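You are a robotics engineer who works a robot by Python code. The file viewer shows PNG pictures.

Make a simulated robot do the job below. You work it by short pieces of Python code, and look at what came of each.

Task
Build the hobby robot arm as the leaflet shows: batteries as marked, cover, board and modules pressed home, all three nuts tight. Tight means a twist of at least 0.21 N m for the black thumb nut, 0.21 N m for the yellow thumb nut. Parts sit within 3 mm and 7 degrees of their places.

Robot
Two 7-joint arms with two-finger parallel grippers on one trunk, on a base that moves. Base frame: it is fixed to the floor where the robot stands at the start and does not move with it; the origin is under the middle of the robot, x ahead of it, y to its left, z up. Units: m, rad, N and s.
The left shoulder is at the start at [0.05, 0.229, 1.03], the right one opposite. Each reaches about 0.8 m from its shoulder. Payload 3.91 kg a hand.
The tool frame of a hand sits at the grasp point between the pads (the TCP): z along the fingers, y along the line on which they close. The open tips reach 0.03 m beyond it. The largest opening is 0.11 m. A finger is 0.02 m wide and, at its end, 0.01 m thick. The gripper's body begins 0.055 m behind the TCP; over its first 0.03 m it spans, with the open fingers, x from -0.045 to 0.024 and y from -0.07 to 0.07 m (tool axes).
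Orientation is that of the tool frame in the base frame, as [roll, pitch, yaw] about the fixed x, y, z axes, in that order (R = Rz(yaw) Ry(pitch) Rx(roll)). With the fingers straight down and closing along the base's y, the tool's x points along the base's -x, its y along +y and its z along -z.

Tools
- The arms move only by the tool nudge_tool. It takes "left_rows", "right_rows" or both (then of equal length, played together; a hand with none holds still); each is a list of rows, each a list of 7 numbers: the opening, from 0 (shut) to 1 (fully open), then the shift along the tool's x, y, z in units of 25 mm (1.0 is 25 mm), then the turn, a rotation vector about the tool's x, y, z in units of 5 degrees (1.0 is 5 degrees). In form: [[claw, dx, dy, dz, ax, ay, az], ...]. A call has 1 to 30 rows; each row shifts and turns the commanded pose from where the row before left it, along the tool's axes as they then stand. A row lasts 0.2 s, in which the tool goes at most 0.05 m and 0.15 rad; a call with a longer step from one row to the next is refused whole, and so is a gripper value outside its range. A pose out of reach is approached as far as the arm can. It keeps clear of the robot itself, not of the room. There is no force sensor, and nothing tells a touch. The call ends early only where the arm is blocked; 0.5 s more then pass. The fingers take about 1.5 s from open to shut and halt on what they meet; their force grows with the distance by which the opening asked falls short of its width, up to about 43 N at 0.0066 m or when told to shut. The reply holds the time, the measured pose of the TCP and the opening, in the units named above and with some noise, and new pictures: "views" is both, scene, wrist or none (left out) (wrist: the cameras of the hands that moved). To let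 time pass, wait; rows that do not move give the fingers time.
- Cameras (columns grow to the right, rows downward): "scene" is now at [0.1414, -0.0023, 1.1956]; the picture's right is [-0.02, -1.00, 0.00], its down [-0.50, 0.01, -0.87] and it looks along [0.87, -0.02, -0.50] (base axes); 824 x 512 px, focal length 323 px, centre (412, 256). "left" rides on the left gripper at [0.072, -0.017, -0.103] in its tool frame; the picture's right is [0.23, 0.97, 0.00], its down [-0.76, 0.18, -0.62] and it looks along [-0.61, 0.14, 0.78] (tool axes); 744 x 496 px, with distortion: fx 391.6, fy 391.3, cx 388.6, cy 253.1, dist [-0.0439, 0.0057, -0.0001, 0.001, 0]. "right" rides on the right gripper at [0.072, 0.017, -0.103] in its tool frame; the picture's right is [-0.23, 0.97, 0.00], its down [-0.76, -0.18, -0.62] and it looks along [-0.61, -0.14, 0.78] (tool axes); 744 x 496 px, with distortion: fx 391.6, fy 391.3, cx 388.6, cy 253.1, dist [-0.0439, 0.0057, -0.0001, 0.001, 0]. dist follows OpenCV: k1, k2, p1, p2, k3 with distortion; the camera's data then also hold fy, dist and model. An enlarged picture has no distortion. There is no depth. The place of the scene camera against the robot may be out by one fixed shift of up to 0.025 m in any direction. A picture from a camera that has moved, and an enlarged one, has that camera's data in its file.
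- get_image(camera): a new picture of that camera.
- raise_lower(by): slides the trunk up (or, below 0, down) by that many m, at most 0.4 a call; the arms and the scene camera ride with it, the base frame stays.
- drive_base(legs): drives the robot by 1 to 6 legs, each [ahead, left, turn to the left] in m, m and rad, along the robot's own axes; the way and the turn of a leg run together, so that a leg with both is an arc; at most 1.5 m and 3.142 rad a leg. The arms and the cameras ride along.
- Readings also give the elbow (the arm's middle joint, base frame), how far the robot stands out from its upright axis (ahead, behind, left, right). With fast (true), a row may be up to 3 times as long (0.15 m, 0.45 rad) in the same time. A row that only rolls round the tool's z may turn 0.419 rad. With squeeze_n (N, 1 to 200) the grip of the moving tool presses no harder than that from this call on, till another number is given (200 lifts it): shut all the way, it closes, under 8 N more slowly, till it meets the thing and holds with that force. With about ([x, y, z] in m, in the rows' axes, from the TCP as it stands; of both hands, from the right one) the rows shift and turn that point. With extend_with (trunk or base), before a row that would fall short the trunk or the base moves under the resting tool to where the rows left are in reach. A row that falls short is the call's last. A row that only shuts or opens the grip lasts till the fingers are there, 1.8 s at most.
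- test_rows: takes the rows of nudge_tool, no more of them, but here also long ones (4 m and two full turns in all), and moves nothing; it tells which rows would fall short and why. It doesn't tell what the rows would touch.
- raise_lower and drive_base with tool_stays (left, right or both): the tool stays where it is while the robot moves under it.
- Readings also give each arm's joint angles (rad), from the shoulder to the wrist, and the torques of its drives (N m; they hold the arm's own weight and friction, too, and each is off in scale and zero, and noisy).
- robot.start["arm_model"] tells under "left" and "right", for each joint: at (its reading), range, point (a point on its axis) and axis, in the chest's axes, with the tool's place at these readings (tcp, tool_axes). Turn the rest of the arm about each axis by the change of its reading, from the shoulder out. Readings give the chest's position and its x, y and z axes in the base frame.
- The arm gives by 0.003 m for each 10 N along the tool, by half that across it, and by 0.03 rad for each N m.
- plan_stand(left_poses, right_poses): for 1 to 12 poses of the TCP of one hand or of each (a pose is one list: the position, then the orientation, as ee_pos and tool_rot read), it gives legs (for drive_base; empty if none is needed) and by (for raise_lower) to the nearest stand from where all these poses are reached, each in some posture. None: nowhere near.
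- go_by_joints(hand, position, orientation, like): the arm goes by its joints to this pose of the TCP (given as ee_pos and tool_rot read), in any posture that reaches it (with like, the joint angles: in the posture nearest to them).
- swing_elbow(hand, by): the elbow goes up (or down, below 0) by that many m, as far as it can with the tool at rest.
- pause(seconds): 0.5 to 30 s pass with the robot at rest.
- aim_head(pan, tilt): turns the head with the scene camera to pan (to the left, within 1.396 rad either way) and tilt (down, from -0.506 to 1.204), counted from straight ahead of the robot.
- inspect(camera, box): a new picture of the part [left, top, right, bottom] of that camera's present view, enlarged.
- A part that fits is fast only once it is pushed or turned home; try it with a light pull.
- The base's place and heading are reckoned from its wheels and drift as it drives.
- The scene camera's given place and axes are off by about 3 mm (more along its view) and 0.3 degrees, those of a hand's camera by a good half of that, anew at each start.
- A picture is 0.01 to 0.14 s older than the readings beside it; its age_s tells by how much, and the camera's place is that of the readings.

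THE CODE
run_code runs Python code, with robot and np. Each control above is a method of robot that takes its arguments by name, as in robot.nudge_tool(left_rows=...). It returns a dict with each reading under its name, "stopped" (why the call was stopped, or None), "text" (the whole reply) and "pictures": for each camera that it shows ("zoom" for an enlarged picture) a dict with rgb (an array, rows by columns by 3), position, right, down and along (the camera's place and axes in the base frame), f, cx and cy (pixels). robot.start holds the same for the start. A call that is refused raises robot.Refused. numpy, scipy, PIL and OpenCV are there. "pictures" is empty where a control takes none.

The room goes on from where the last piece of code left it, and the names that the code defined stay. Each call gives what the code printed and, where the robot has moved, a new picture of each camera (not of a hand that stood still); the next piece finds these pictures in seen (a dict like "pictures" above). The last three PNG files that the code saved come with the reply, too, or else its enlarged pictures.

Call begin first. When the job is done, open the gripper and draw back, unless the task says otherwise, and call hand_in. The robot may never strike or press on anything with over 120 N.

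Request:
begin()

```text
The code runs in /workdir/runs/start0.
t: 0.0
left_ee_pos: [0.4339, 0.1582, 0.9881]
left_tool_rot: [-3.14, 0.001, -3.141]
left_opening: 0.1098
left_joint angles: [1.609, 0.635, -1.136, 1.768, 1.7, -2.011, 1.169]
left_joint torques: [13.26, 0.21, 5.63, -0.86, 0.01, 0.06, 0.0]
left_elbow: [0.3106, 0.3976, 1.0475]
right_ee_pos: [0.3138, -0.4748, 1.0318]
right_tool_rot: [3.141, -0.001, -3.14]
right_opening: 0.1101
right_joint angles: [1.731, -0.124, 1.087, 1.81, 1.271, 2.011, 1.349]
right_joint torques: [9.84, -1.01, -5.03, -1.92, 0.02, 0.05, -0.07]
right_elbow: [0.354, -0.2088, 1.0895]
trunk travel left (down, up): [-0.25, 0.253]
robot x, y, heading: [0.0011, -0.003, 0.001]
stands out: [0.479, 0.295, 0.469, 0.545]
chest position: [-0.0004, -0.0003, 1.0306]
chest axes: [[1.0, 0.0, 0.0], [0.0, 1.0, 0.0], [0.0, 0.0, 1.0]]
head pan, tilt: [-0.021, 0.522]
at 0 s; pictures: scene, right, left
```

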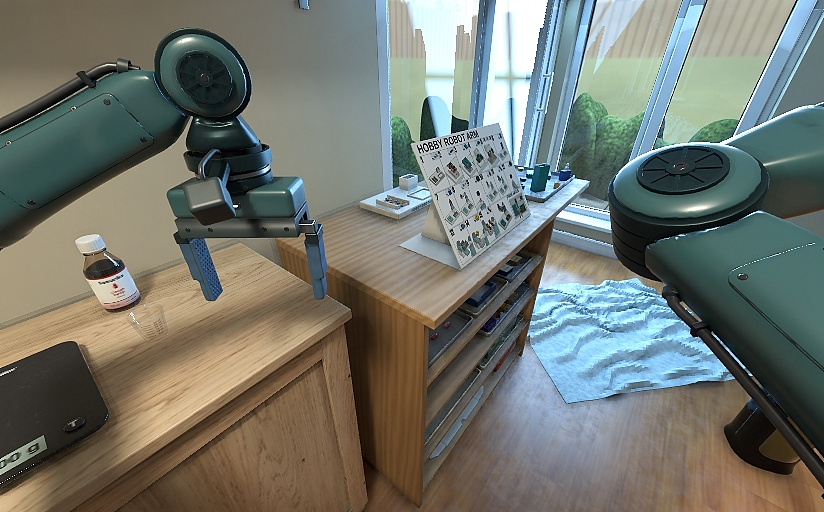

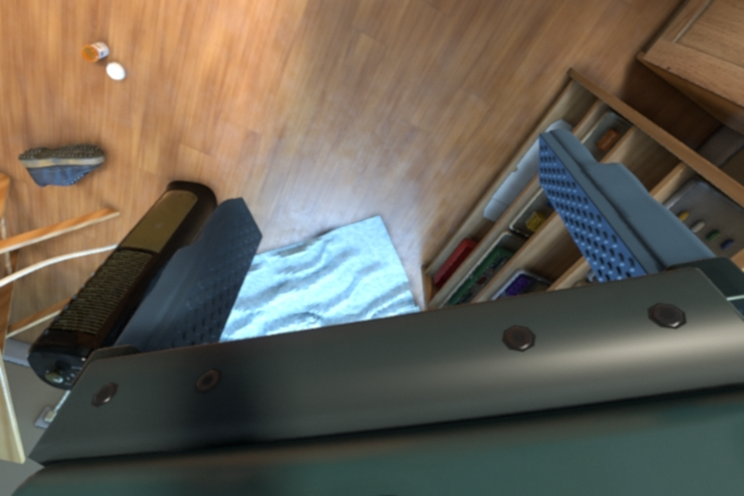

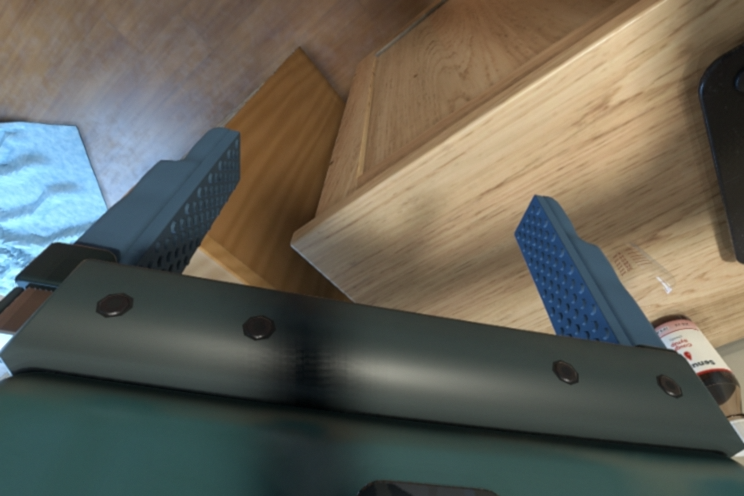

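```python
r=robot.inspect(camera="scene", box=[400,110,550,280])
print(r['text'])
from PIL import Image
Image.fromarray(r['pictures']['zoom']['rgb']).save('a.png')
r=robot.inspect(camera="scene", box=[340,140,600,300])
Image.fromarray(r['pictures']['zoom']['rgb']).save('b.png')
print(robot.start['arm_model'])
print(robot.start.keys())
print({k:(v if k!='rgb' else v.shape) for k,v in r['pictures']['zoom'].items()})
```

```text
3.01 times; it has an f, cx and cy of its own
{'left': {'at': [1.6085, 0.63617, -1.13708, 1.76872, 1.70013, -2.0101, 1.16885], 'range': [[-1.15192, 2.96706], [-0.40143, 2.56563], [-2.56563, 2.56563], [0.03491, 2.51327], [-2.86234, 2.86234], [-2.00713, 2.00713], [-3.00197, 3.00197]], 'point': [[0.05, 0.1646, 0.0], [0.05, 0.229, 0.0], [0.1248, 0.2842, 0.0028], [0.3096, 0.3986, 0.0182], [0.3615, 0.3274, 0.0614], [0.4338, 0.1576, 0.1483], [0.4338, 0.1576, 0.0933]], 'axis': [[0.0, -1.0, 0.0], [-0.0377, 0.0, 0.9993], [-0.8038, -0.5941, -0.0303], [0.2837, -0.3381, -0.8973], [-0.3546, 0.8325, -0.4258], [-0.9201, -0.3917, 0.0004], [0.0002, 0.0007, 1.0]], 'slides': [False, False, False, False, False, False, False], 'tcp': [0.4338, 0.1575, -0.0417], 'tool_axes': [[-1.0, -0.0005, 0.0002], [-0.0005, 1.0, -0.0007], [-0.0002, -0.0007, -1.0]]}, 'right': {'at': [1.73224, -0.12444, 1.08717, 1.80991, 1.2706, 2.00992, 1.34896], 'range': [[-1.15192, 2.96706], [-0.40143, 2.56563], [-2.56563, 2.56563], [0.03491, 2.51327], [-2.86234, 2.86234], [-2.00713, 2.00713], [-3.00197, 3.00197]], 'point': [[0.05, -0.1646, 0.0], [0.05, -0.229, 0.0], [0.1411, -0.2175, 0.0148], [0.3543, -0.2081, 0.059], [0.3543, -0.2946, 0.1051], [0.3137, -0.4747, 0.1919], [0.3137, -0.4747, 0.1369]], 'axis': [[0.0, -1.0, 0.0], [0.1607, 0.0, -0.987], [0.9794, 0.1242, 0.1595], [0.1993, -0.4613, -0.8646],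 [-0.1992, -0.8829, 0.4252], [0.9755, -0.22, 0.0001], [0.0001, -0.0001, -1.0]], 'slides': [False, False, False, False, False, False, False], 'tcp': [0.3137, -0.4747, 0.0019], 'tool_axes': [[-1.0, 0.0, -0.0001], [0.0, 1.0, -0.0001], [0.0001, -0.0001, -1.0]]}}
dict_keys(['stopped', 'text', 't', 'left_ee_pos', 'left_tool_rot', 'left_opening', 'left_joint angles', 'left_joint torques', 'left_elbow', 'right_ee_pos', 'right_tool_rot', 'right_opening', 'right_joint angles', 'right_joint torques', 'right_elbow', 'trunk travel left (down, up)', 'robot x, y, heading', 'stands out', 'chest position', 'chest axes', 'head pan, tilt', 'pictures', 'arm_model'])
{'position': array([ 0.1414, -0.0023,  1.1956]), 'right': array([-0.0208, -0.9998,  0.    ]), 'down': array([-0.4986,  0.0103, -0.8668]), 'along': array([ 0.8666, -0.018 , -0.4987]), 'f': 1024.7, 'cx': 228.2, 'cy': 370.1, 'age_s': 0.042, 'rgb': (512, 824, 3)}
at 0 s; pictures: a.png, b.png
```

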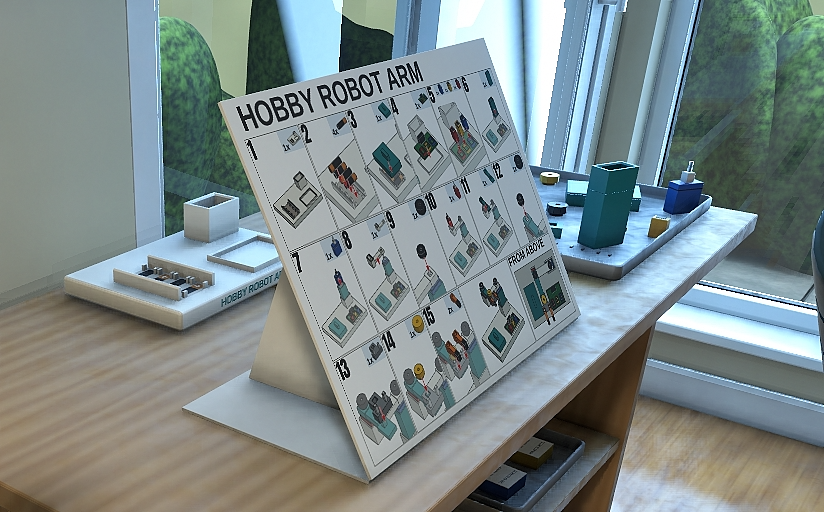

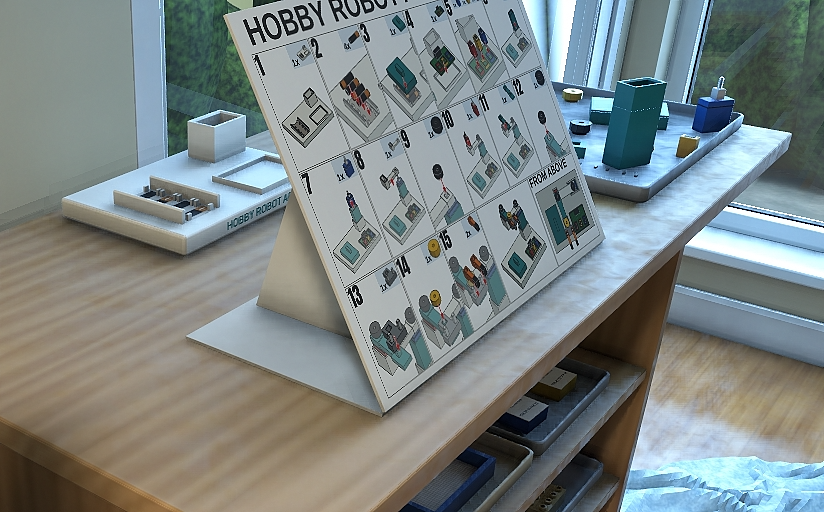

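```python
import numpy as np, cv2
from PIL import Image
from scipy.spatial.transform import Rotation as Rot
np.set_printoptions(precision=4,suppress=True,linewidth=160)
def save(p,n): Image.fromarray(p['rgb'] if isinstance(p,dict) else p).save(n)
def ray(p,u,v):
    if 'dist' in p and p.get('dist') is not None:
        K=np.array([[p['f'],0,p['cx']],[0,p.get('fy',p['f']),p['cy']],[0,0,1.]])
        x,y=cv2.undistortPoints(np.array([[[u,v]]],float),K,np.array(p['dist'],float))[0,0]
    else:
        x=(u-p['cx'])/p['f']; y=(v-p['cy'])/p.get('fy',p['f'])
    d=np.array(p['along'])+x*np.array(p['right'])+y*np.array(p['down'])
    return np.array(p['position'],float), d/np.linalg.norm(d)
def onz(p,u,v,z):
    o,d=ray(p,u,v); return o+d*(z-o[2])/d[2]
def proj(p,P):
    P=np.atleast_2d(P)-np.array(p['position'])
    c=np.stack([P@p['right'],P@p['down'],P@p['along']],1)
    if 'dist' in p and p.get('dist') is not None:
        K=np.array([[p['f'],0,p['cx']],[0,p.get('fy',p['f']),p['cy']],[0,0,1.]])
        return cv2.projectPoints(c,np.zeros(3),np.zeros(3),K,np.array(p['dist'],float))[0][:,0]
    return np.stack([p['cx']+p['f']*c[:,0]/c[:,2],p['cy']+p.get('fy',p['f'])*c[:,1]/c[:,2]],1)
def tri(obs):
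    A=np.zeros((3,3));b=np.zeros(3);rs=[]
    for p,u,v in obs:
        o,d=ray(p,u,v);M=np.eye(3)-np.outer(d,d);A+=M;b+=M@o;rs.append((o,M))
    X=np.linalg.solve(A,b)
    return X,[round(float(np.linalg.norm(M@(X-o))),4) for o,M in rs]
S0=robot.start['pictures']['scene']
print({k:(v if k!='rgb' else v.shape) for k,v in robot.start['pictures']['left'].items()})
r1=robot.aim_head(pan=-0.8,tilt=0.7);save(r1['pictures']['scene'],'a.png')
r2=robot.aim_head(pan=-1.39,tilt=0.7);save(r2['pictures']['scene'],'b.png')
r3=robot.aim_head(pan=1.2,tilt=0.7);save(r3['pictures']['scene'],'c.png')
r4=robot.aim_head(pan=-0.3,tilt=0.8)
print(r4['text'])
```

```text
{'position': array([0.3611, 0.1398, 1.092 ]), 'right': array([-0.2288,  0.9734, -0.001 ]), 'down': array([0.7606, 0.1794, 0.6238]), 'along': array([ 0.6075,  0.142 , -0.7816]), 'f': 391.6, 'cx': 388.6, 'cy': 253.1, 'fy': 391.3, 'dist': array([-0.0439,  0.0057, -0.0001,  0.001 ,  0.    ]), 'model': 'radial', 'age_s': 0.05, 'rgb': (496, 744, 3)}
t: 7.6
left_ee_pos: [0.4339, 0.1582, 0.9881]
left_tool_rot: [-3.14, 0.001, -3.141]
left_opening: 0.1098
left_joint angles: [1.609, 0.635, -1.136, 1.768, 1.7, -2.011, 1.169]
left_joint torques: [13.47, 0.52, 5.43, -0.45, 0.02, 0.1, 0.0]
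left_elbow: [0.3106, 0.3976, 1.0475]
right_ee_pos: [0.3138, -0.4748, 1.0318]
right_tool_rot: [3.141, -0.001, -3.14]
right_opening: 0.1101
right_joint angles: [1.731, -0.124, 1.087, 1.81, 1.271, 2.011, 1.349]
right_joint torques: [10.02, -1.1, -4.74, -2.26, 0.0, 0.01, -0.1]
right_elbow: [0.354, -0.2088, 1.0895]
trunk travel left (down, up): [-0.25, 0.253]
robot x, y, heading: [0.0011, -0.003, 0.001]
stands out: [0.479, 0.295, 0.469, 0.545]
chest position: [-0.0004, -0.0003, 1.0306]
chest axes: [[1.0, 0.0, 0.0], [0.0, 1.0, 0.0], [0.0, 0.0, 1.0]]
head pan, tilt: [-0.298, 0.799]
at 8 s; pictures: scene, a.png, b.png, c.png
```

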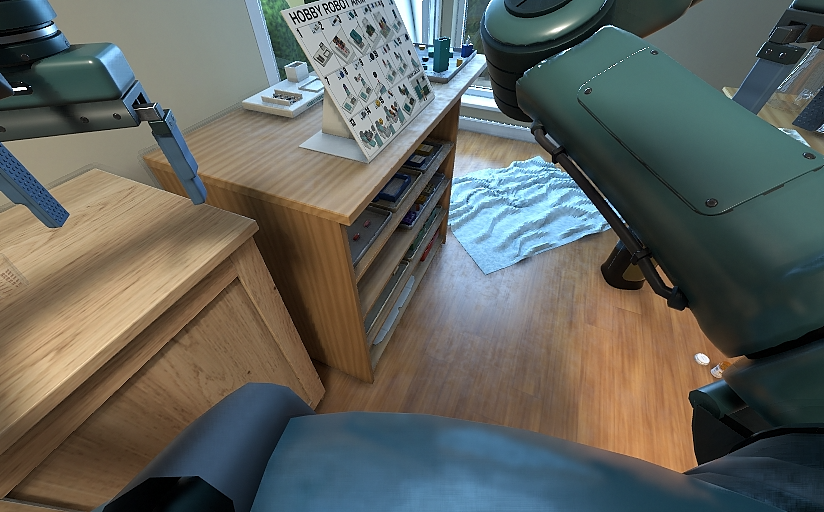

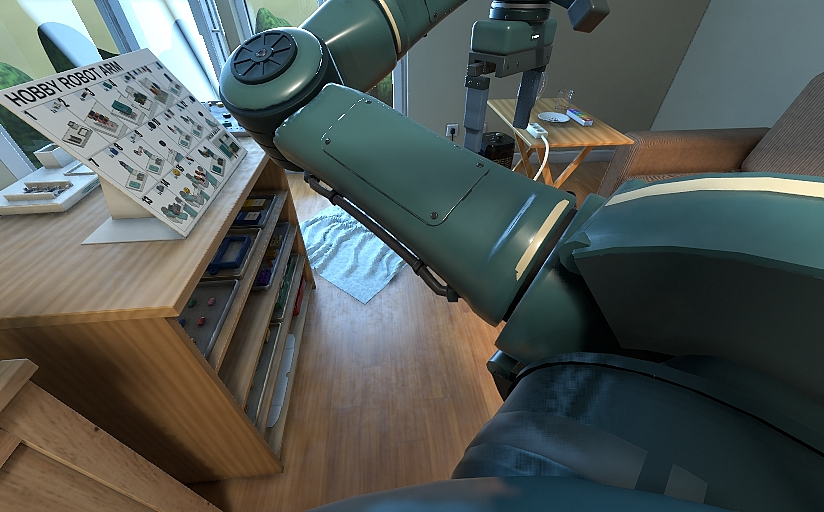

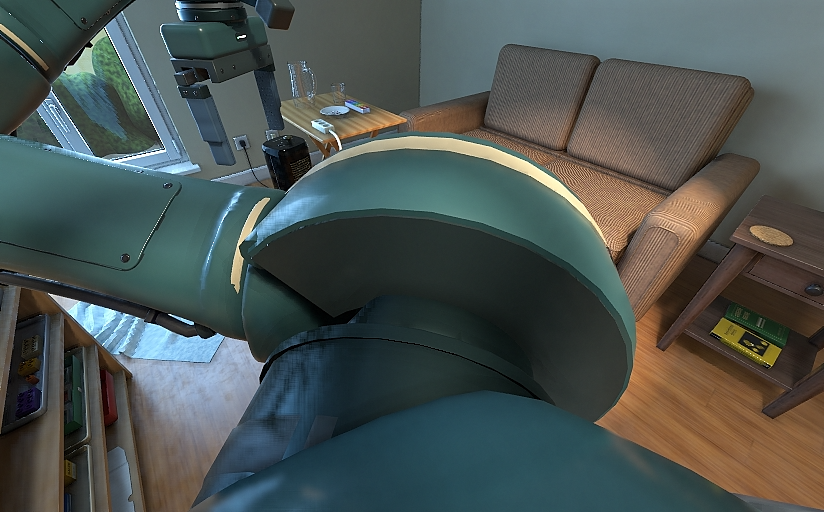

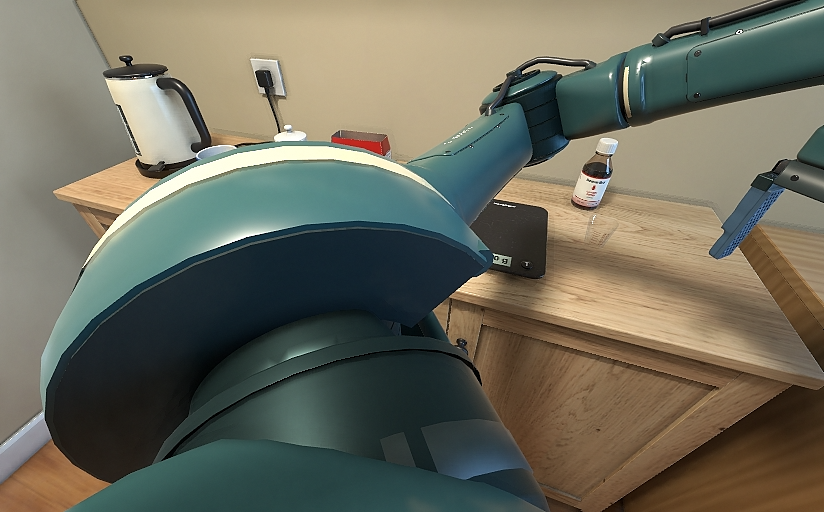

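```python
S4=r4['pictures']['scene'];S1=r1['pictures']['scene'];S2=r2['pictures']['scene'];S3=r3['pictures']['scene']
print('leg bottom',onz(S0,421,508,0),onz(S4,372,383,0),onz(S1,283,472,0))
print('far leg bottom',onz(S0,521,355,0),onz(S4,444,258,0),onz(S1,316,289,0))
for z in (0.7,0.75,0.78,0.8,0.85):
    print(z,onz(S0,434,322,z),onz(S0,588,181,z),onz(S0,277,240,z), onz(S4,349,217,z),onz(S4,143,156,z))
print('cloth',[onz(S0,*q,0) for q in [(566,402),(735,378),(527,345),(540,287),(640,280)]])
print('tower',onz(S0,760,455,0),onz(S4,622,280,0))
print('pills',onz(S4,702,360,0),onz(S4,720,372,0))
print('sofa',onz(S2,640,320,0),onz(S2,660,348,0),onz(S2,770,414,0))
print('sideboard',onz(S4,324,400,0),onz(S3,583,510,0))
R0=robot.start['pictures']['right']
print('shoe',onz(R0,62,165,0),onz(R0,95,52,0),onz(R0,115,72,0),onz(R0,190,195,0),onz(R0,115,212,0))
```

```text
leg bottom [ 0.6274 -0.0408  0.    ] [ 0.6326 -0.0335  0.    ] [ 0.6308 -0.0365  0.    ]
far leg bottom [ 1.2475 -0.5529  0.    ] [ 1.1452 -0.5111  0.    ] [ 1.2422 -0.5555  0.    ]
0.7 [ 0.7014 -0.0639  0.7   ] [ 1.7582 -0.9426  0.7   ] [1.1199 0.4315 0.7   ] [ 0.7163 -0.0615  0.7   ] [1.1662 0.4587 0.7   ]
0.75 [ 0.6449 -0.0577  0.75  ] [ 1.5951 -0.8477  0.75  ] [1.0212 0.3877 0.75  ] [ 0.6527 -0.058   0.75  ] [1.0543 0.4064 0.75  ]
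0.78 [ 0.611  -0.0539  0.78  ] [ 1.4972 -0.7908  0.78  ] [0.962  0.3615 0.78  ] [ 0.6145 -0.0559  0.78  ] [0.9872 0.375  0.78  ]
0.8 [ 0.5884 -0.0514  0.8   ] [ 1.432  -0.7529  0.8   ] [0.9225 0.344  0.8   ] [ 0.5891 -0.0545  0.8   ] [0.9424 0.3541 0.8   ]
0.85 [ 0.5319 -0.0452  0.85  ] [ 1.2689 -0.658   0.85  ] [0.8238 0.3002 0.85  ] [ 0.5254 -0.051   0.85  ] [0.8306 0.3018 0.85  ]
cloth [array([ 0.9896, -0.6599,  0.    ]), array([ 1.0936, -1.4689,  0.    ]), array([ 1.3121, -0.6036,  0.    ]), array([ 1.8071, -0.8507,  0.    ]), array([ 1.8718, -1.5361,  0.    ])]
tower [ 0.7637 -1.2623  0.    ] [ 0.7658 -1.2575  0.    ]
pills [ 0.3477 -1.2608  0.    ] [ 0.2913 -1.2825  0.    ]
sofa [-0.8062 -1.2188  0.    ] [-0.8374 -1.0734  0.    ] [-1.1158 -0.8464  0.    ]
sideboard [0.6231 0.1403 0.    ] [0.6211 0.1442 0.    ]
shoe [ 0.5242 -1.6144  0.    ] [ 0.263  -1.2815  0.    ] [ 0.3219 -1.26    0.    ] [ 0.7255 -1.2596  0.    ] [ 0.7233 -1.5577  0.    ]
at 8 s; pictures: none, as the robot has not moved
```

```python
C0=onz(S0,434,322,0.775);C1=onz(S0,588,181,0.775)
ex=(C1-C0);ex/=np.linalg.norm(ex); en=np.array([-ex[1],ex[0],0])
print(C0,C1,ex,en,np.arctan2(en[1],en[0]))
def tc(P): return np.array([(P-C0)@ex,(P-C0)@en,P[2]])
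for n,q in dict(base1=(360,207),base2=(398,219),lf1=(459,270),lf2=(530,216),lf3=(399,246),tray1=(543,202),tray2=(574,180),col=(538,190)).items():
    print(n,tc(onz(S0,*q,0.775)))
for q in [(566,402),(735,378),(527,345),(540,287),(640,280),(760,455)]: print(tc(onz(S0,*q,0)))
print('robot',tc(np.zeros(3)))
r=robot.aim_head(pan=-0.55,tilt=0.75)
z=robot.inspect(camera='scene',box=[340,120,640,330]);save(z['pictures']['zoom'],'a.png')
```

```text
[ 0.6166 -0.0545  0.775 ] [ 1.5136 -0.8003  0.775 ] [ 0.7689 -0.6393  0.    ] [0.6393 0.7689 0.    ] 0.8771753209317185
base1 [0.3303 0.5529 0.775 ]
base2 [0.3334 0.3782 0.775 ]
lf1 [0.1907 0.0603 0.775 ]
lf2 [0.6258 0.0514 0.775 ]
lf3 [0.1938 0.2544 0.775 ]
tray1 [0.7843 0.0634 0.775 ]
tray2 [1.1439 0.0521 0.775 ]
col [0.9089 0.127  0.775 ]
[ 0.6738 -0.227   0.    ]
[ 1.271  -0.7826  0.    ]
[0.8858 0.0225 0.    ]
[1.4244 0.1489 0.    ]
[ 1.9124 -0.3367  0.    ]
[ 0.8853 -0.8346  0.    ]
robot [-0.509  -0.3523  0.    ]
at 9 s; pictures: scene, a.png
```

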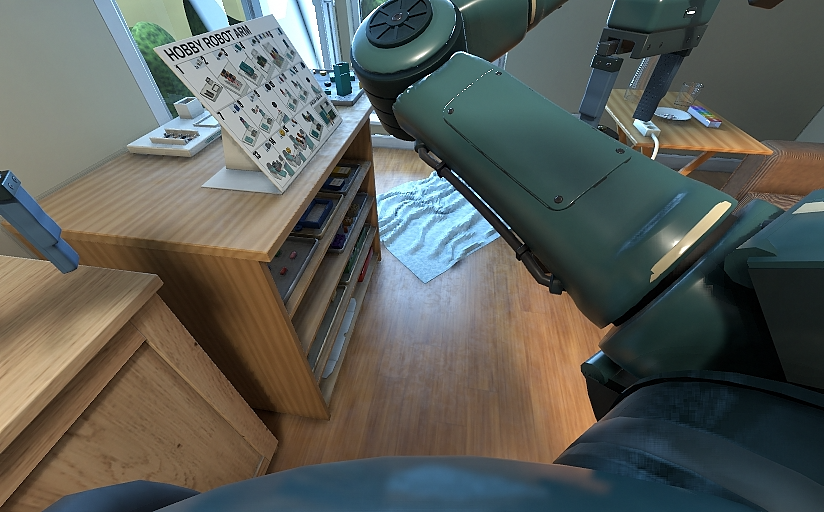

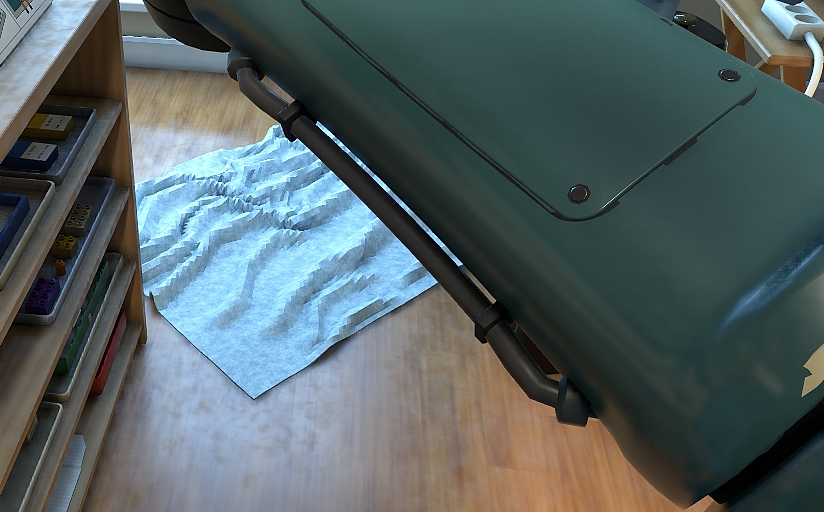

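```python
r=robot.raise_lower(by=0.2)
print(r['stopped'])
r=robot.drive_base(legs=[[0.52,-0.66,0],[0,0,0.876]])
print(r['text'])
r=robot.aim_head(pan=0,tilt=0.7)
```

```text
None
t: 20.5
left_ee_pos: [0.6721, -0.2223, 1.1888]
left_tool_rot: [-3.141, 0.001, -2.254]
left_opening: 0.1098
left_joint angles: [1.616, 0.637, -1.141, 1.766, 1.705, -2.009, 1.168]
left_joint torques: [13.83, -0.21, 5.27, -1.02, -0.03, 0.08, 0.02]
left_elbow: [0.4033, -0.1666, 1.2488]
right_ee_pos: [1.0873, -0.714, 1.2321]
right_tool_rot: [-3.141, 0.001, -2.253]
right_opening: 0.1101
right_joint angles: [1.737, -0.124, 1.086, 1.806, 1.267, 2.012, 1.349]
right_joint torques: [10.0, -0.99, -4.71, -2.17, 0.01, 0.07, -0.08]
right_elbow: [0.9058, -0.5131, 1.2878]
trunk travel left (down, up): [-0.448, 0.055]
robot x, y, heading: [0.5225, -0.6583, 0.884]
stands out: [0.479, 0.295, 0.468, 0.545]
chest position: [0.5209, -0.6579, 1.2296]
chest axes: [[0.6308, 0.7759, 0.0], [-0.7759, 0.6308, 0.0003], [0.0002, -0.0002, 1.0]]
head pan, tilt: [-0.552, 0.75]
at 22 s; pictures: scene, right, left
```

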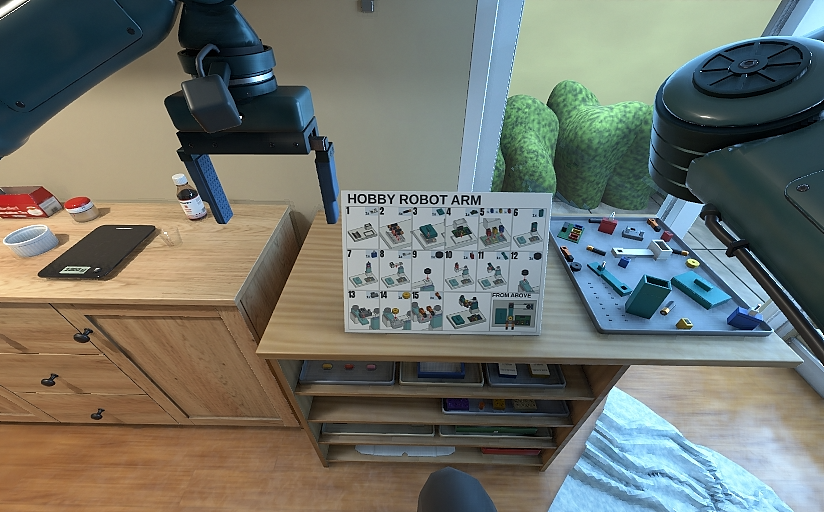

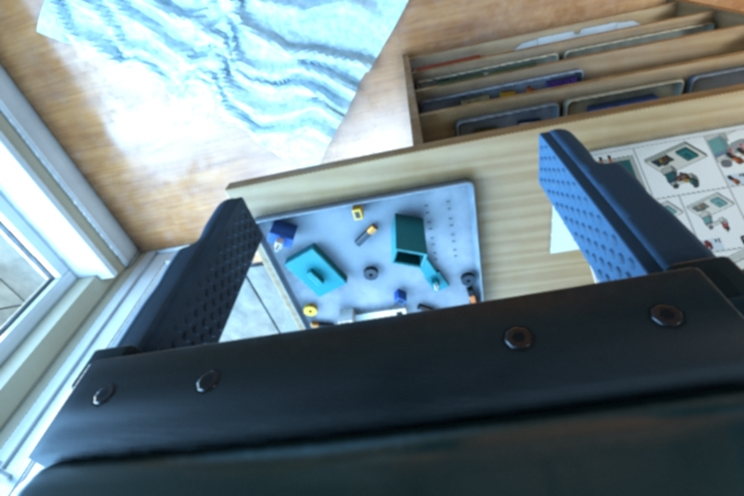

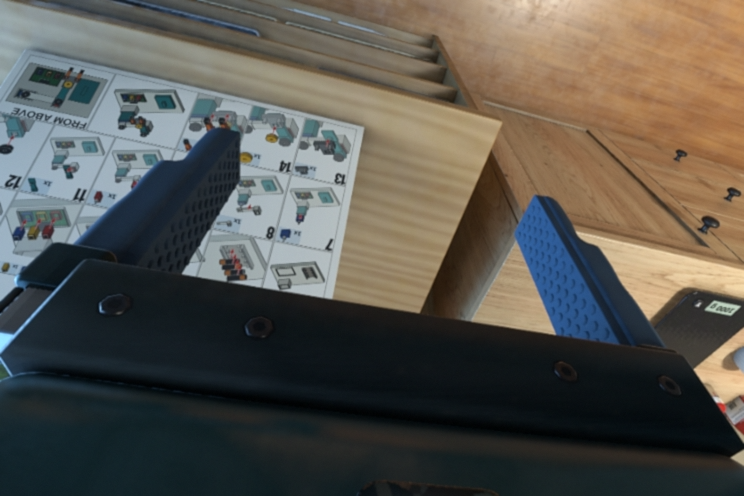

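```python
S5=seen['scene']
def zoom(box,n=None,cam='scene'):
    p=robot.inspect(camera=cam,box=[int(b) for b in box])['pictures']['zoom']
    if n: save(p,n)
    return p
zoom([338,188,556,338],'a.png')
zoom([340,202,450,270],'b.png')
zoom([545,205,785,345],'c.png')
```

```text
at 22 s; pictures: a.png, b.png, c.png
```

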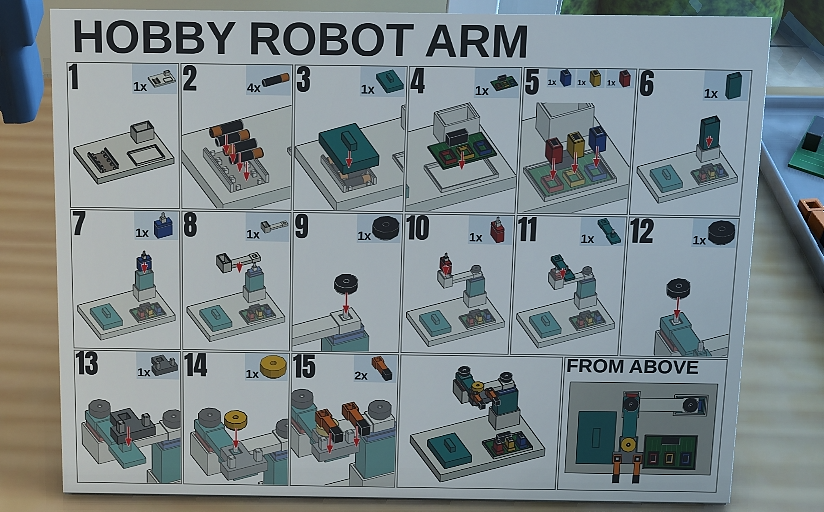

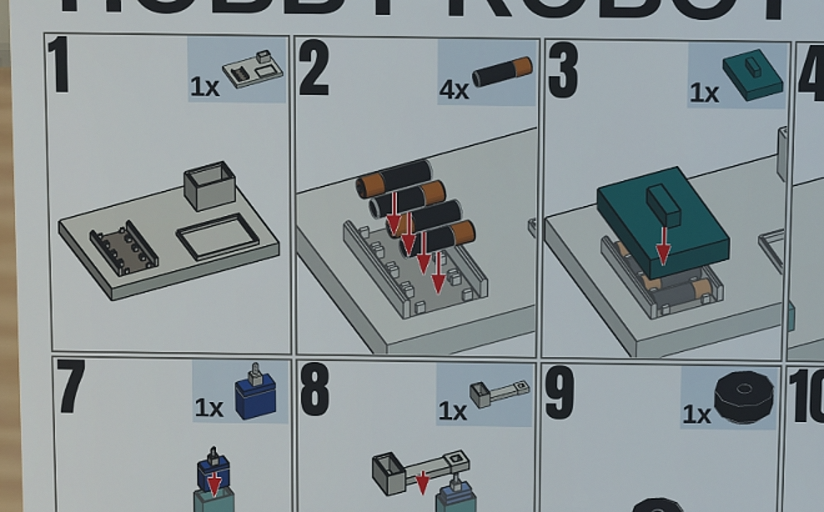

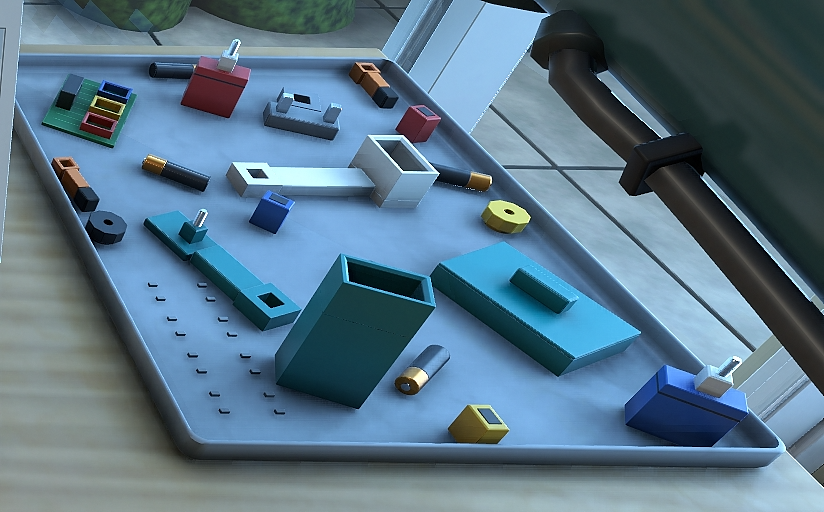

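```python
r=robot.drive_base(legs=[[0.12,-0.08,-0.007]])
print(r['text'])
r=robot.aim_head(pan=0,tilt=0.8)
```

```text
t: 23.6
left_ee_pos: [0.8126, -0.1811, 1.1886]
left_tool_rot: [-3.141, 0.0, -2.261]
left_opening: 0.1098
left_joint angles: [1.616, 0.635, -1.141, 1.766, 1.705, -2.009, 1.168]
left_joint torques: [13.43, -0.1, 5.83, -0.54, 0.05, 0.06, 0.0]
left_elbow: [0.5479, -0.1229, 1.2477]
right_ee_pos: [1.223, -0.6757, 1.232]
right_tool_rot: [3.14, 0.0, -2.26]
right_opening: 0.1101
right_joint angles: [1.737, -0.124, 1.086, 1.806, 1.267, 2.012, 1.349]
right_joint torques: [9.79, -1.37, -4.99, -2.52, -0.02, 0.06, -0.11]
right_elbow: [1.0444, -0.4756, 1.2883]
trunk travel left (down, up): [-0.448, 0.055]
robot x, y, heading: [0.6549, -0.6196, 0.881]
stands out: [0.479, 0.295, 0.468, 0.545]
chest position: [0.6583, -0.6155, 1.2277]
chest axes: [[0.6365, 0.7713, -0.0006], [-0.7713, 0.6365, 0.0005], [0.0007, 0.0002, 1.0]]
head pan, tilt: [0.002, 0.702]
at 25 s; pictures: scene, right, left
```

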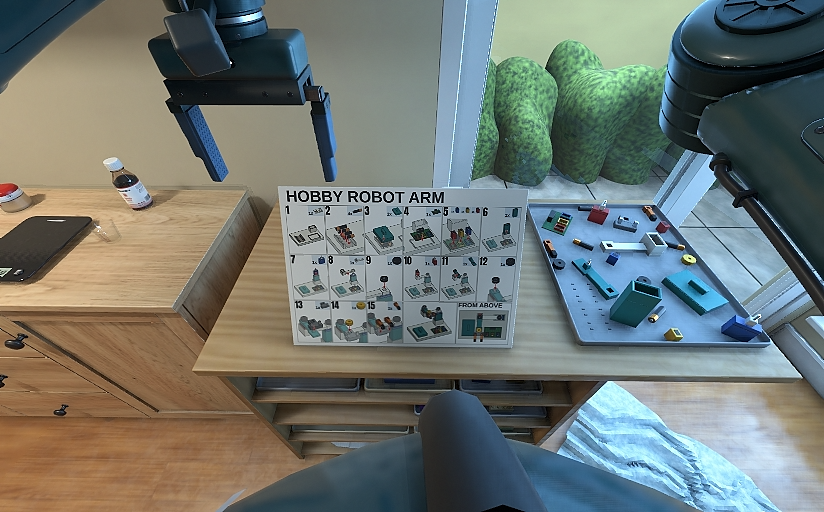

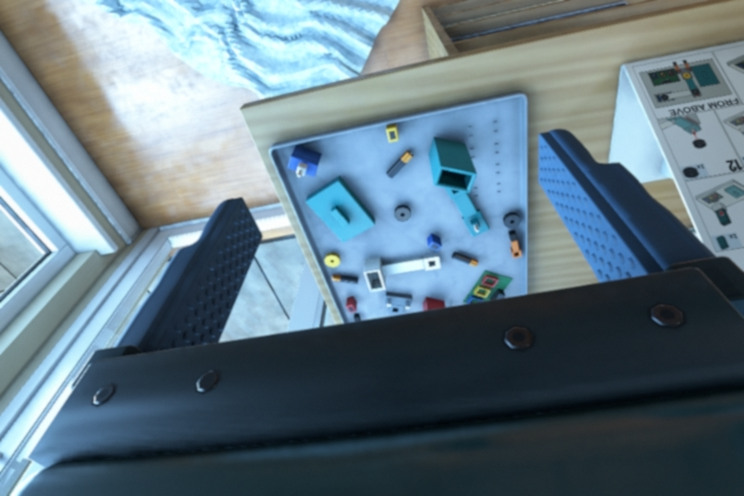

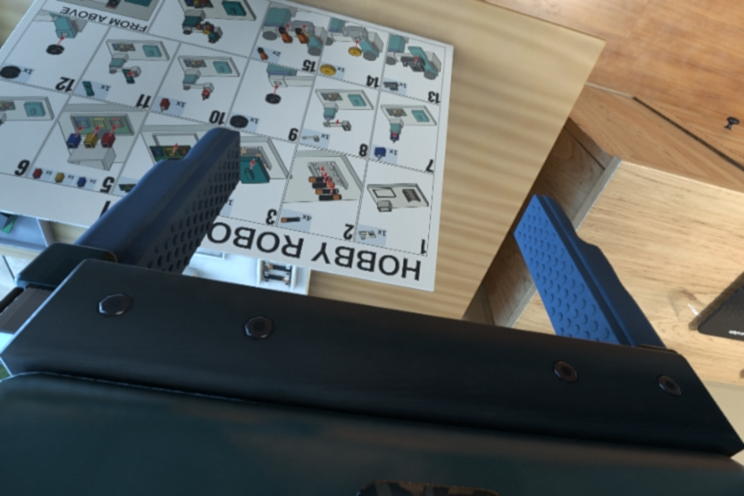

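```python
S6=seen['scene']
zoom([280,200,405,260],'a.png')
zoom([398,200,528,260],'b.png')
zoom([283,252,408,305],'c.png')
```

```text
at 25 s; pictures: a.png, b.png, c.png
```

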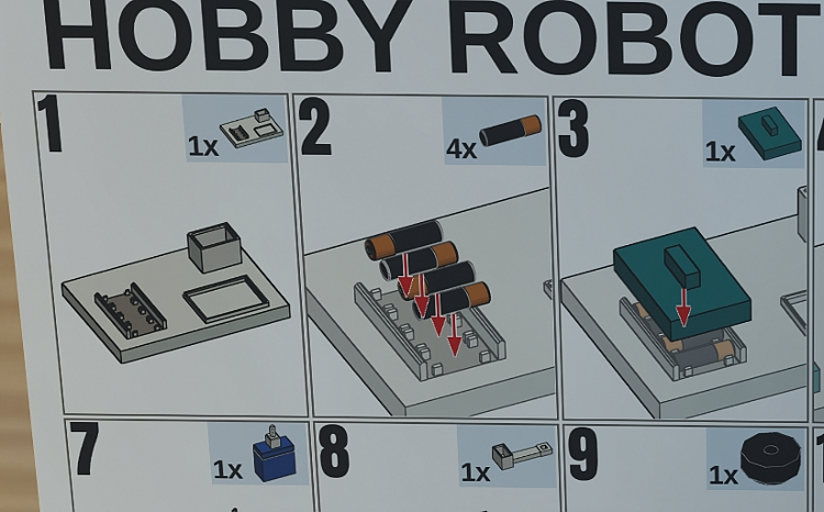

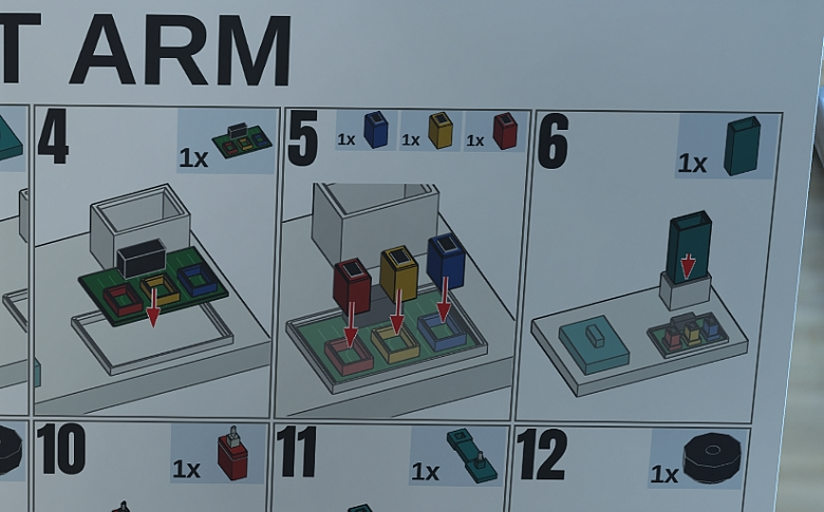

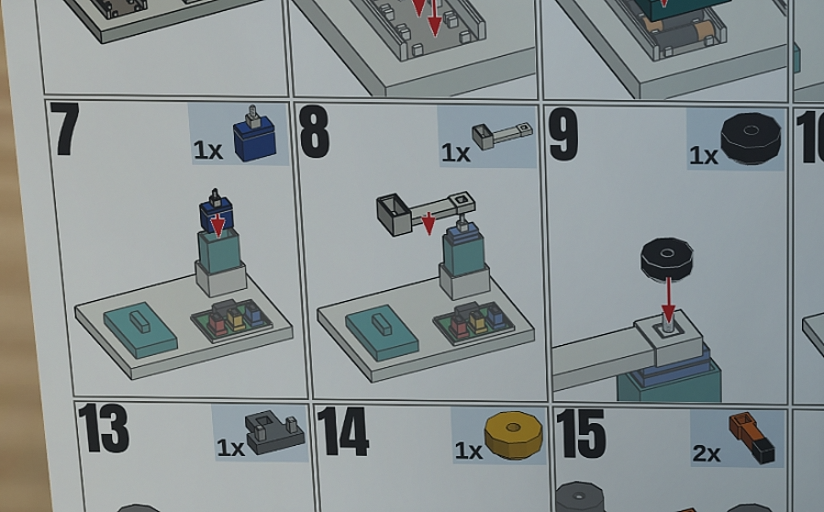

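```python
zoom([398,252,528,305],'a.png')
zoom([288,295,408,348],'b.png')
zoom([400,295,520,348],'c.png')
```

```text
at 25 s; pictures: a.png, b.png, c.png
```

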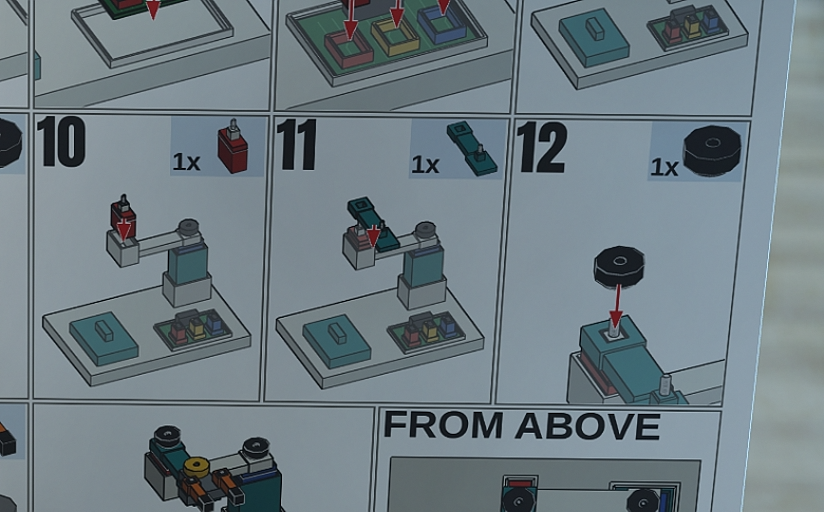

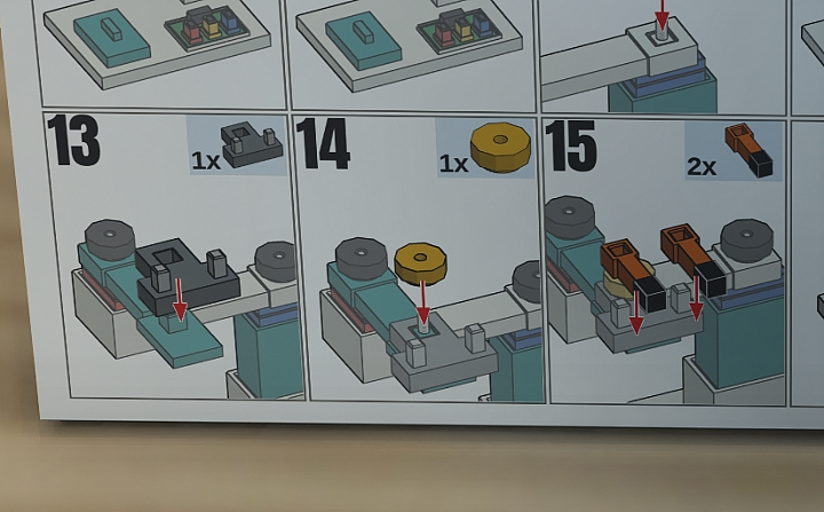

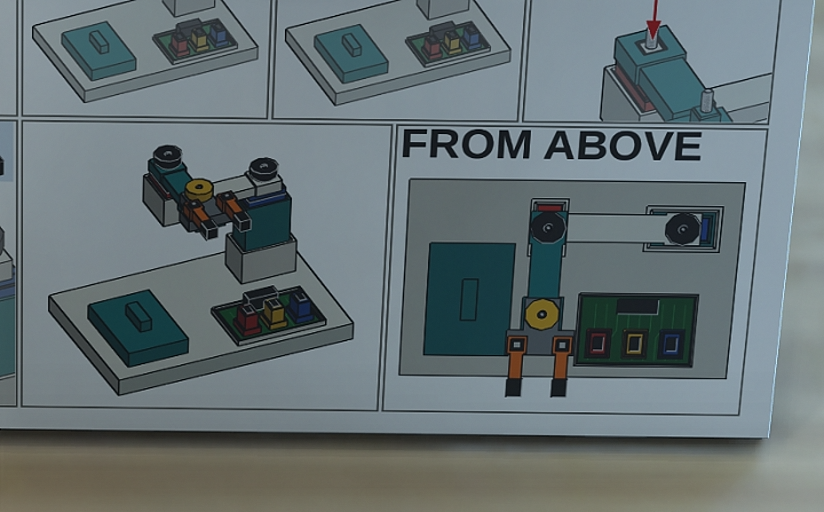

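```python
import time
print(S6['position'],S6['along'])
for n,q in dict(c0=(194,372),c1=(801,380),lf1=(293,345),lf2=(513,347),tr0=(578,344),tr1=(772,346),tr2=(527,206),tr3=(660,206)).items():
    print(n,onz(S6,*q,0.775),tc(onz(S6,*q,0.775)))
print(tri([(S5,341,191),(S6,278,186),(S0,411,144)]),tri([(S5,552,193),(S6,529,188),(S0,498,123)]))
print(tc(tri([(S5,341,191),(S6,278,186),(S0,411,144)])[0]),tc(tri([(S5,552,193),(S6,529,188),(S0,498,123)])[0]))
print(tc(np.array([0.6549,-0.6196,0])))
print(tri([(S5,257,351),(S6,194,372),(S0,434,322)]),tri([(S5,802,363),(S6,801,379),(S0,588,181)]))
```

```text
[ 0.7387 -0.5175  1.3647] [ 0.4439  0.5396 -0.7155]
c0 [ 0.5923 -0.0477  0.775 ] [-0.0231 -0.0103  0.775 ]
c1 [ 1.4575 -0.7794  0.775 ] [ 1.11   -0.0197  0.775 ]
lf1 [ 0.7611 -0.1139  0.775 ] [0.1491 0.0467 0.775 ]
lf2 [ 1.0989 -0.3975  0.775 ] [0.5901 0.0447 0.775 ]
tr0 [ 1.2054 -0.4765  0.775 ] [0.7225 0.052  0.775 ]
tr1 [ 1.5016 -0.7259  0.775 ] [1.1097 0.0496 0.775 ]
tr2 [ 1.5046 -0.1301  0.775 ] [0.7311 0.5096 0.775 ]
tr3 [ 1.813  -0.3838  0.775 ] [1.1304 0.5117 0.775 ]
(array([ 0.8588, -0.0154,  1.0576]), [0.0015, 0.0008, 0.0011]) (array([ 1.1835, -0.2847,  1.0555]), [0.0016, 0.0013, 0.0014])
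[0.1612 0.185  1.0576] [0.5831 0.1855 1.0555]
[ 0.3907 -0.41    0.    ]
(array([ 0.5968, -0.0545,  0.7903]), [0.0021, 0.0045, 0.0025]) (array([ 1.4434, -0.7681,  0.7915]), [0.0039, 0.0047, 0.0083])
at 25 s; pictures: none, as the robot has not moved
```

```python
ST={}
def upd(r):
    for k,v in r.items():
        if k not in('pictures','text'): ST[k]=v
    return r
upd(robot.pause(seconds=0.5))
def pose(h):
    return np.array(ST[h+'_ee_pos'],float), Rot.from_euler('xyz',ST[h+'_tool_rot']).as_matrix()
def Rz(a): return Rot.from_euler('z',a).as_matrix()
def Rx(a): return Rot.from_euler('x',a).as_matrix()
def Ry(a): return Rot.from_euler('y',a).as_matrix()
DOWN=np.diag([-1.,1,-1])
def rd(yaw,tilt=0.,roll=0.):
    # fingers down, camera looks along world direction yaw; tilt>0 leans fingertips forward (along yaw)
    return Rz(yaw)@Ry(-tilt)@Rx(roll)@DOWN
def eul(R): return Rot.from_matrix(R).as_euler('xyz').tolist()
GR={'left':1.0,'right':1.0}
def mkrows(p0,R0,p1,R1,g,step=0.03,astep=0.12,nmin=1):
    rv=Rot.from_matrix(R0.T@R1).as_rotvec()
    n=int(max(nmin,np.ceil(np.linalg.norm(p1-p0)/step),np.ceil(np.linalg.norm(rv)/astep)))
    rows=[];R=R0.copy();dR=Rot.from_rotvec(rv/n).as_matrix()
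    for i in range(n):
        d=R.T@((p1-p0)/n)
        rows.append([float(g)]+(d/0.025).tolist()+(np.degrees(rv/n)/5).tolist())
        R=R@dR
    return rows
def play(h,rows,**kw):
    r=None
    for i in range(0,len(rows),30):
        r=upd(robot.nudge_tool(**{h+'_rows':rows[i:i+30]},**kw))
        if r['stopped']: print('STOPPED',r['stopped']);break
    return r
def err(h,p,R):
    p1,R1=pose(h); return (p1-p)*1000, np.degrees(Rot.from_matrix(R1@R.T).as_rotvec())
def move(h,p=None,R=None,g=None,step=0.03,astep=0.12,**kw):
    p0,R0=pose(h)
    p=p0 if p is None else np.array(p,float); R=R0 if R is None else R
    if g is not None: GR[h]=g
    r=play(h,mkrows(p0,R0,p,R,GR[h],step,astep),**kw)
    return r
p,R=pose('right')
hd=ST['robot x, y, heading'][2]
print(p,R, rd(hd))
t=robot.test_rows(right_rows=mkrows(p,R,p,rd(hd+2.0),1,astep=0.14));print(t['text'])
t=robot.test_rows(right_rows=mkrows(p,R,p,rd(hd+2.8),1,astep=0.14));print(t['text'],t.keys())
```

```text
[ 1.2228 -0.6756  1.2325] [[-0.6359 -0.7718 -0.0012]
 [-0.7718  0.6359  0.001 ]
 [ 0.      0.0016 -1.    ]] [[-0.6364 -0.7714  0.    ]
 [-0.7714  0.6364  0.    ]
 [ 0.      0.     -1.    ]]
every row is in reach
every row is in reach dict_keys(['stopped', 'text', 'every row is in reach', 'pictures'])
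at 25 s; pictures: scene
```

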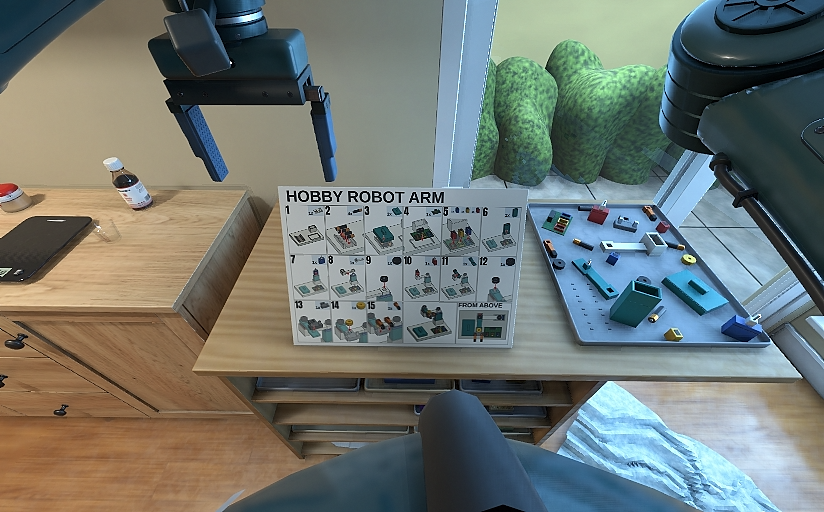

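```python
p,R=pose('right')
move('right',p,rd(hd+2.1))
print(err('right',p,rd(hd+2.1)),ST['right_joint angles'])
pl,Rl=pose('left')
tg=pl+0.2*en+0.14*ex+np.array([0,0,0.0])
t=robot.test_rows(left_rows=mkrows(pl,Rl,tg,rd(hd,0.1),1));print(t['text'])
move('left',tg,rd(hd,0.1))
print(err('left',tg,rd(hd,0.1)),ST['left_joint angles'],ST['chest position'])
```

```text
(array([ 0.9, -1. ,  0. ]), array([-0.0901,  0.0144,  0.2631])) [2.159, -0.239, 1.522, 1.805, 0.969, 1.613, -0.553]
left hand would fall short: row 9 (row 9: the arm is stretched; short by 0.011 m and 0.0 rad; the last pose is in reach with the trunk moved by 0.05 m; with extend_with the robot looks for a place from which the rows are in reach)
(array([-10.9162,  -2.0816,   0.4   ]), array([-0.4239, -0.0638,  0.0028])) [1.833, -0.264, -1.503, 0.159, 1.574, -1.731, 0.429] [0.6572, -0.6162, 1.2252]
at 32 s; pictures: scene, right, left
```

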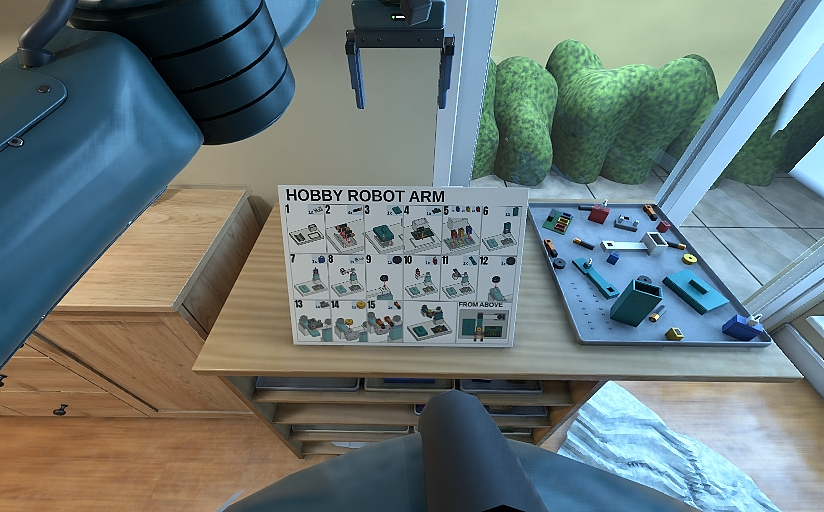

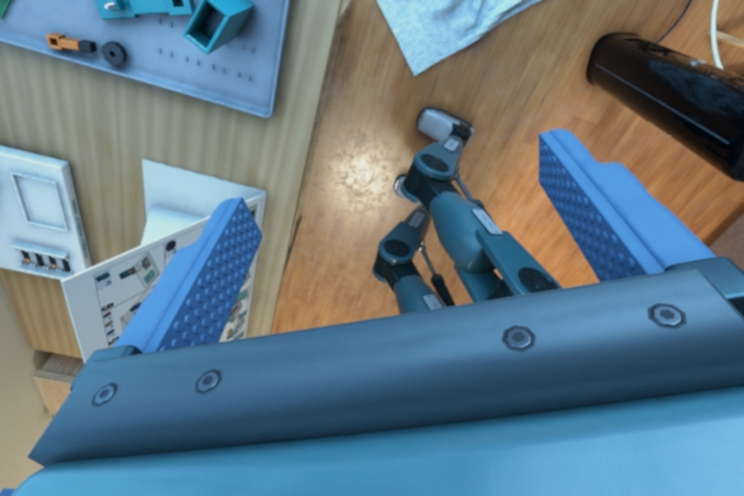

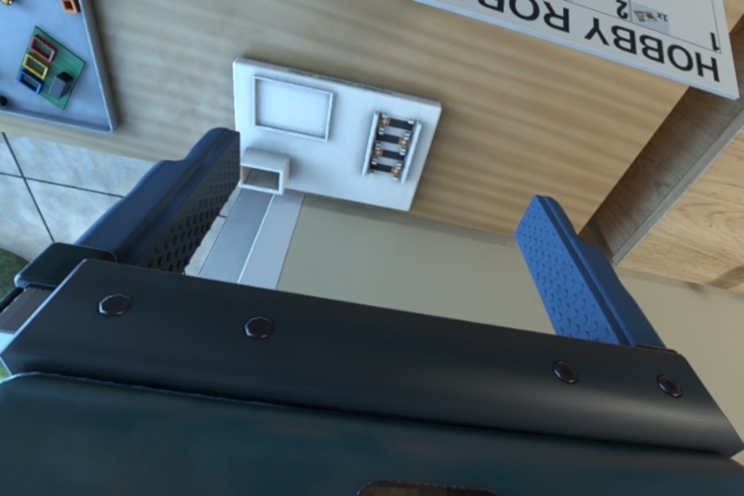

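```python
L1=seen['left'];R1=seen['right']
zoom([225,45,455,215],'a.png','left')
zoom([300,60,620,330],'b.png','right')
zoom([355,100,430,190],'c.png','left')
print(ST['stands out'])
for q in [(235,58),(442,102),(410,208)]: print(tc(onz(L1,*q,0.81)))
print(tc(onz(R1,420,125,0.02)),tc(onz(R1,470,130,0.02)),tc(onz(R1,397,185,0.02)),tc(onz(R1,415,75,0.0)))
```

```text
[0.663, 0.295, 0.295, 0.571]
[0.5324 0.3229 0.81  ]
[0.2834 0.3168 0.81  ]
[0.2781 0.4838 0.81  ]
[ 0.5042 -0.3191  0.02  ] [ 0.5395 -0.4898  0.02  ] [ 0.2611 -0.316   0.02  ] [ 0.6479 -0.2508  0.    ]
at 32 s; pictures: a.png, b.png, c.png
```

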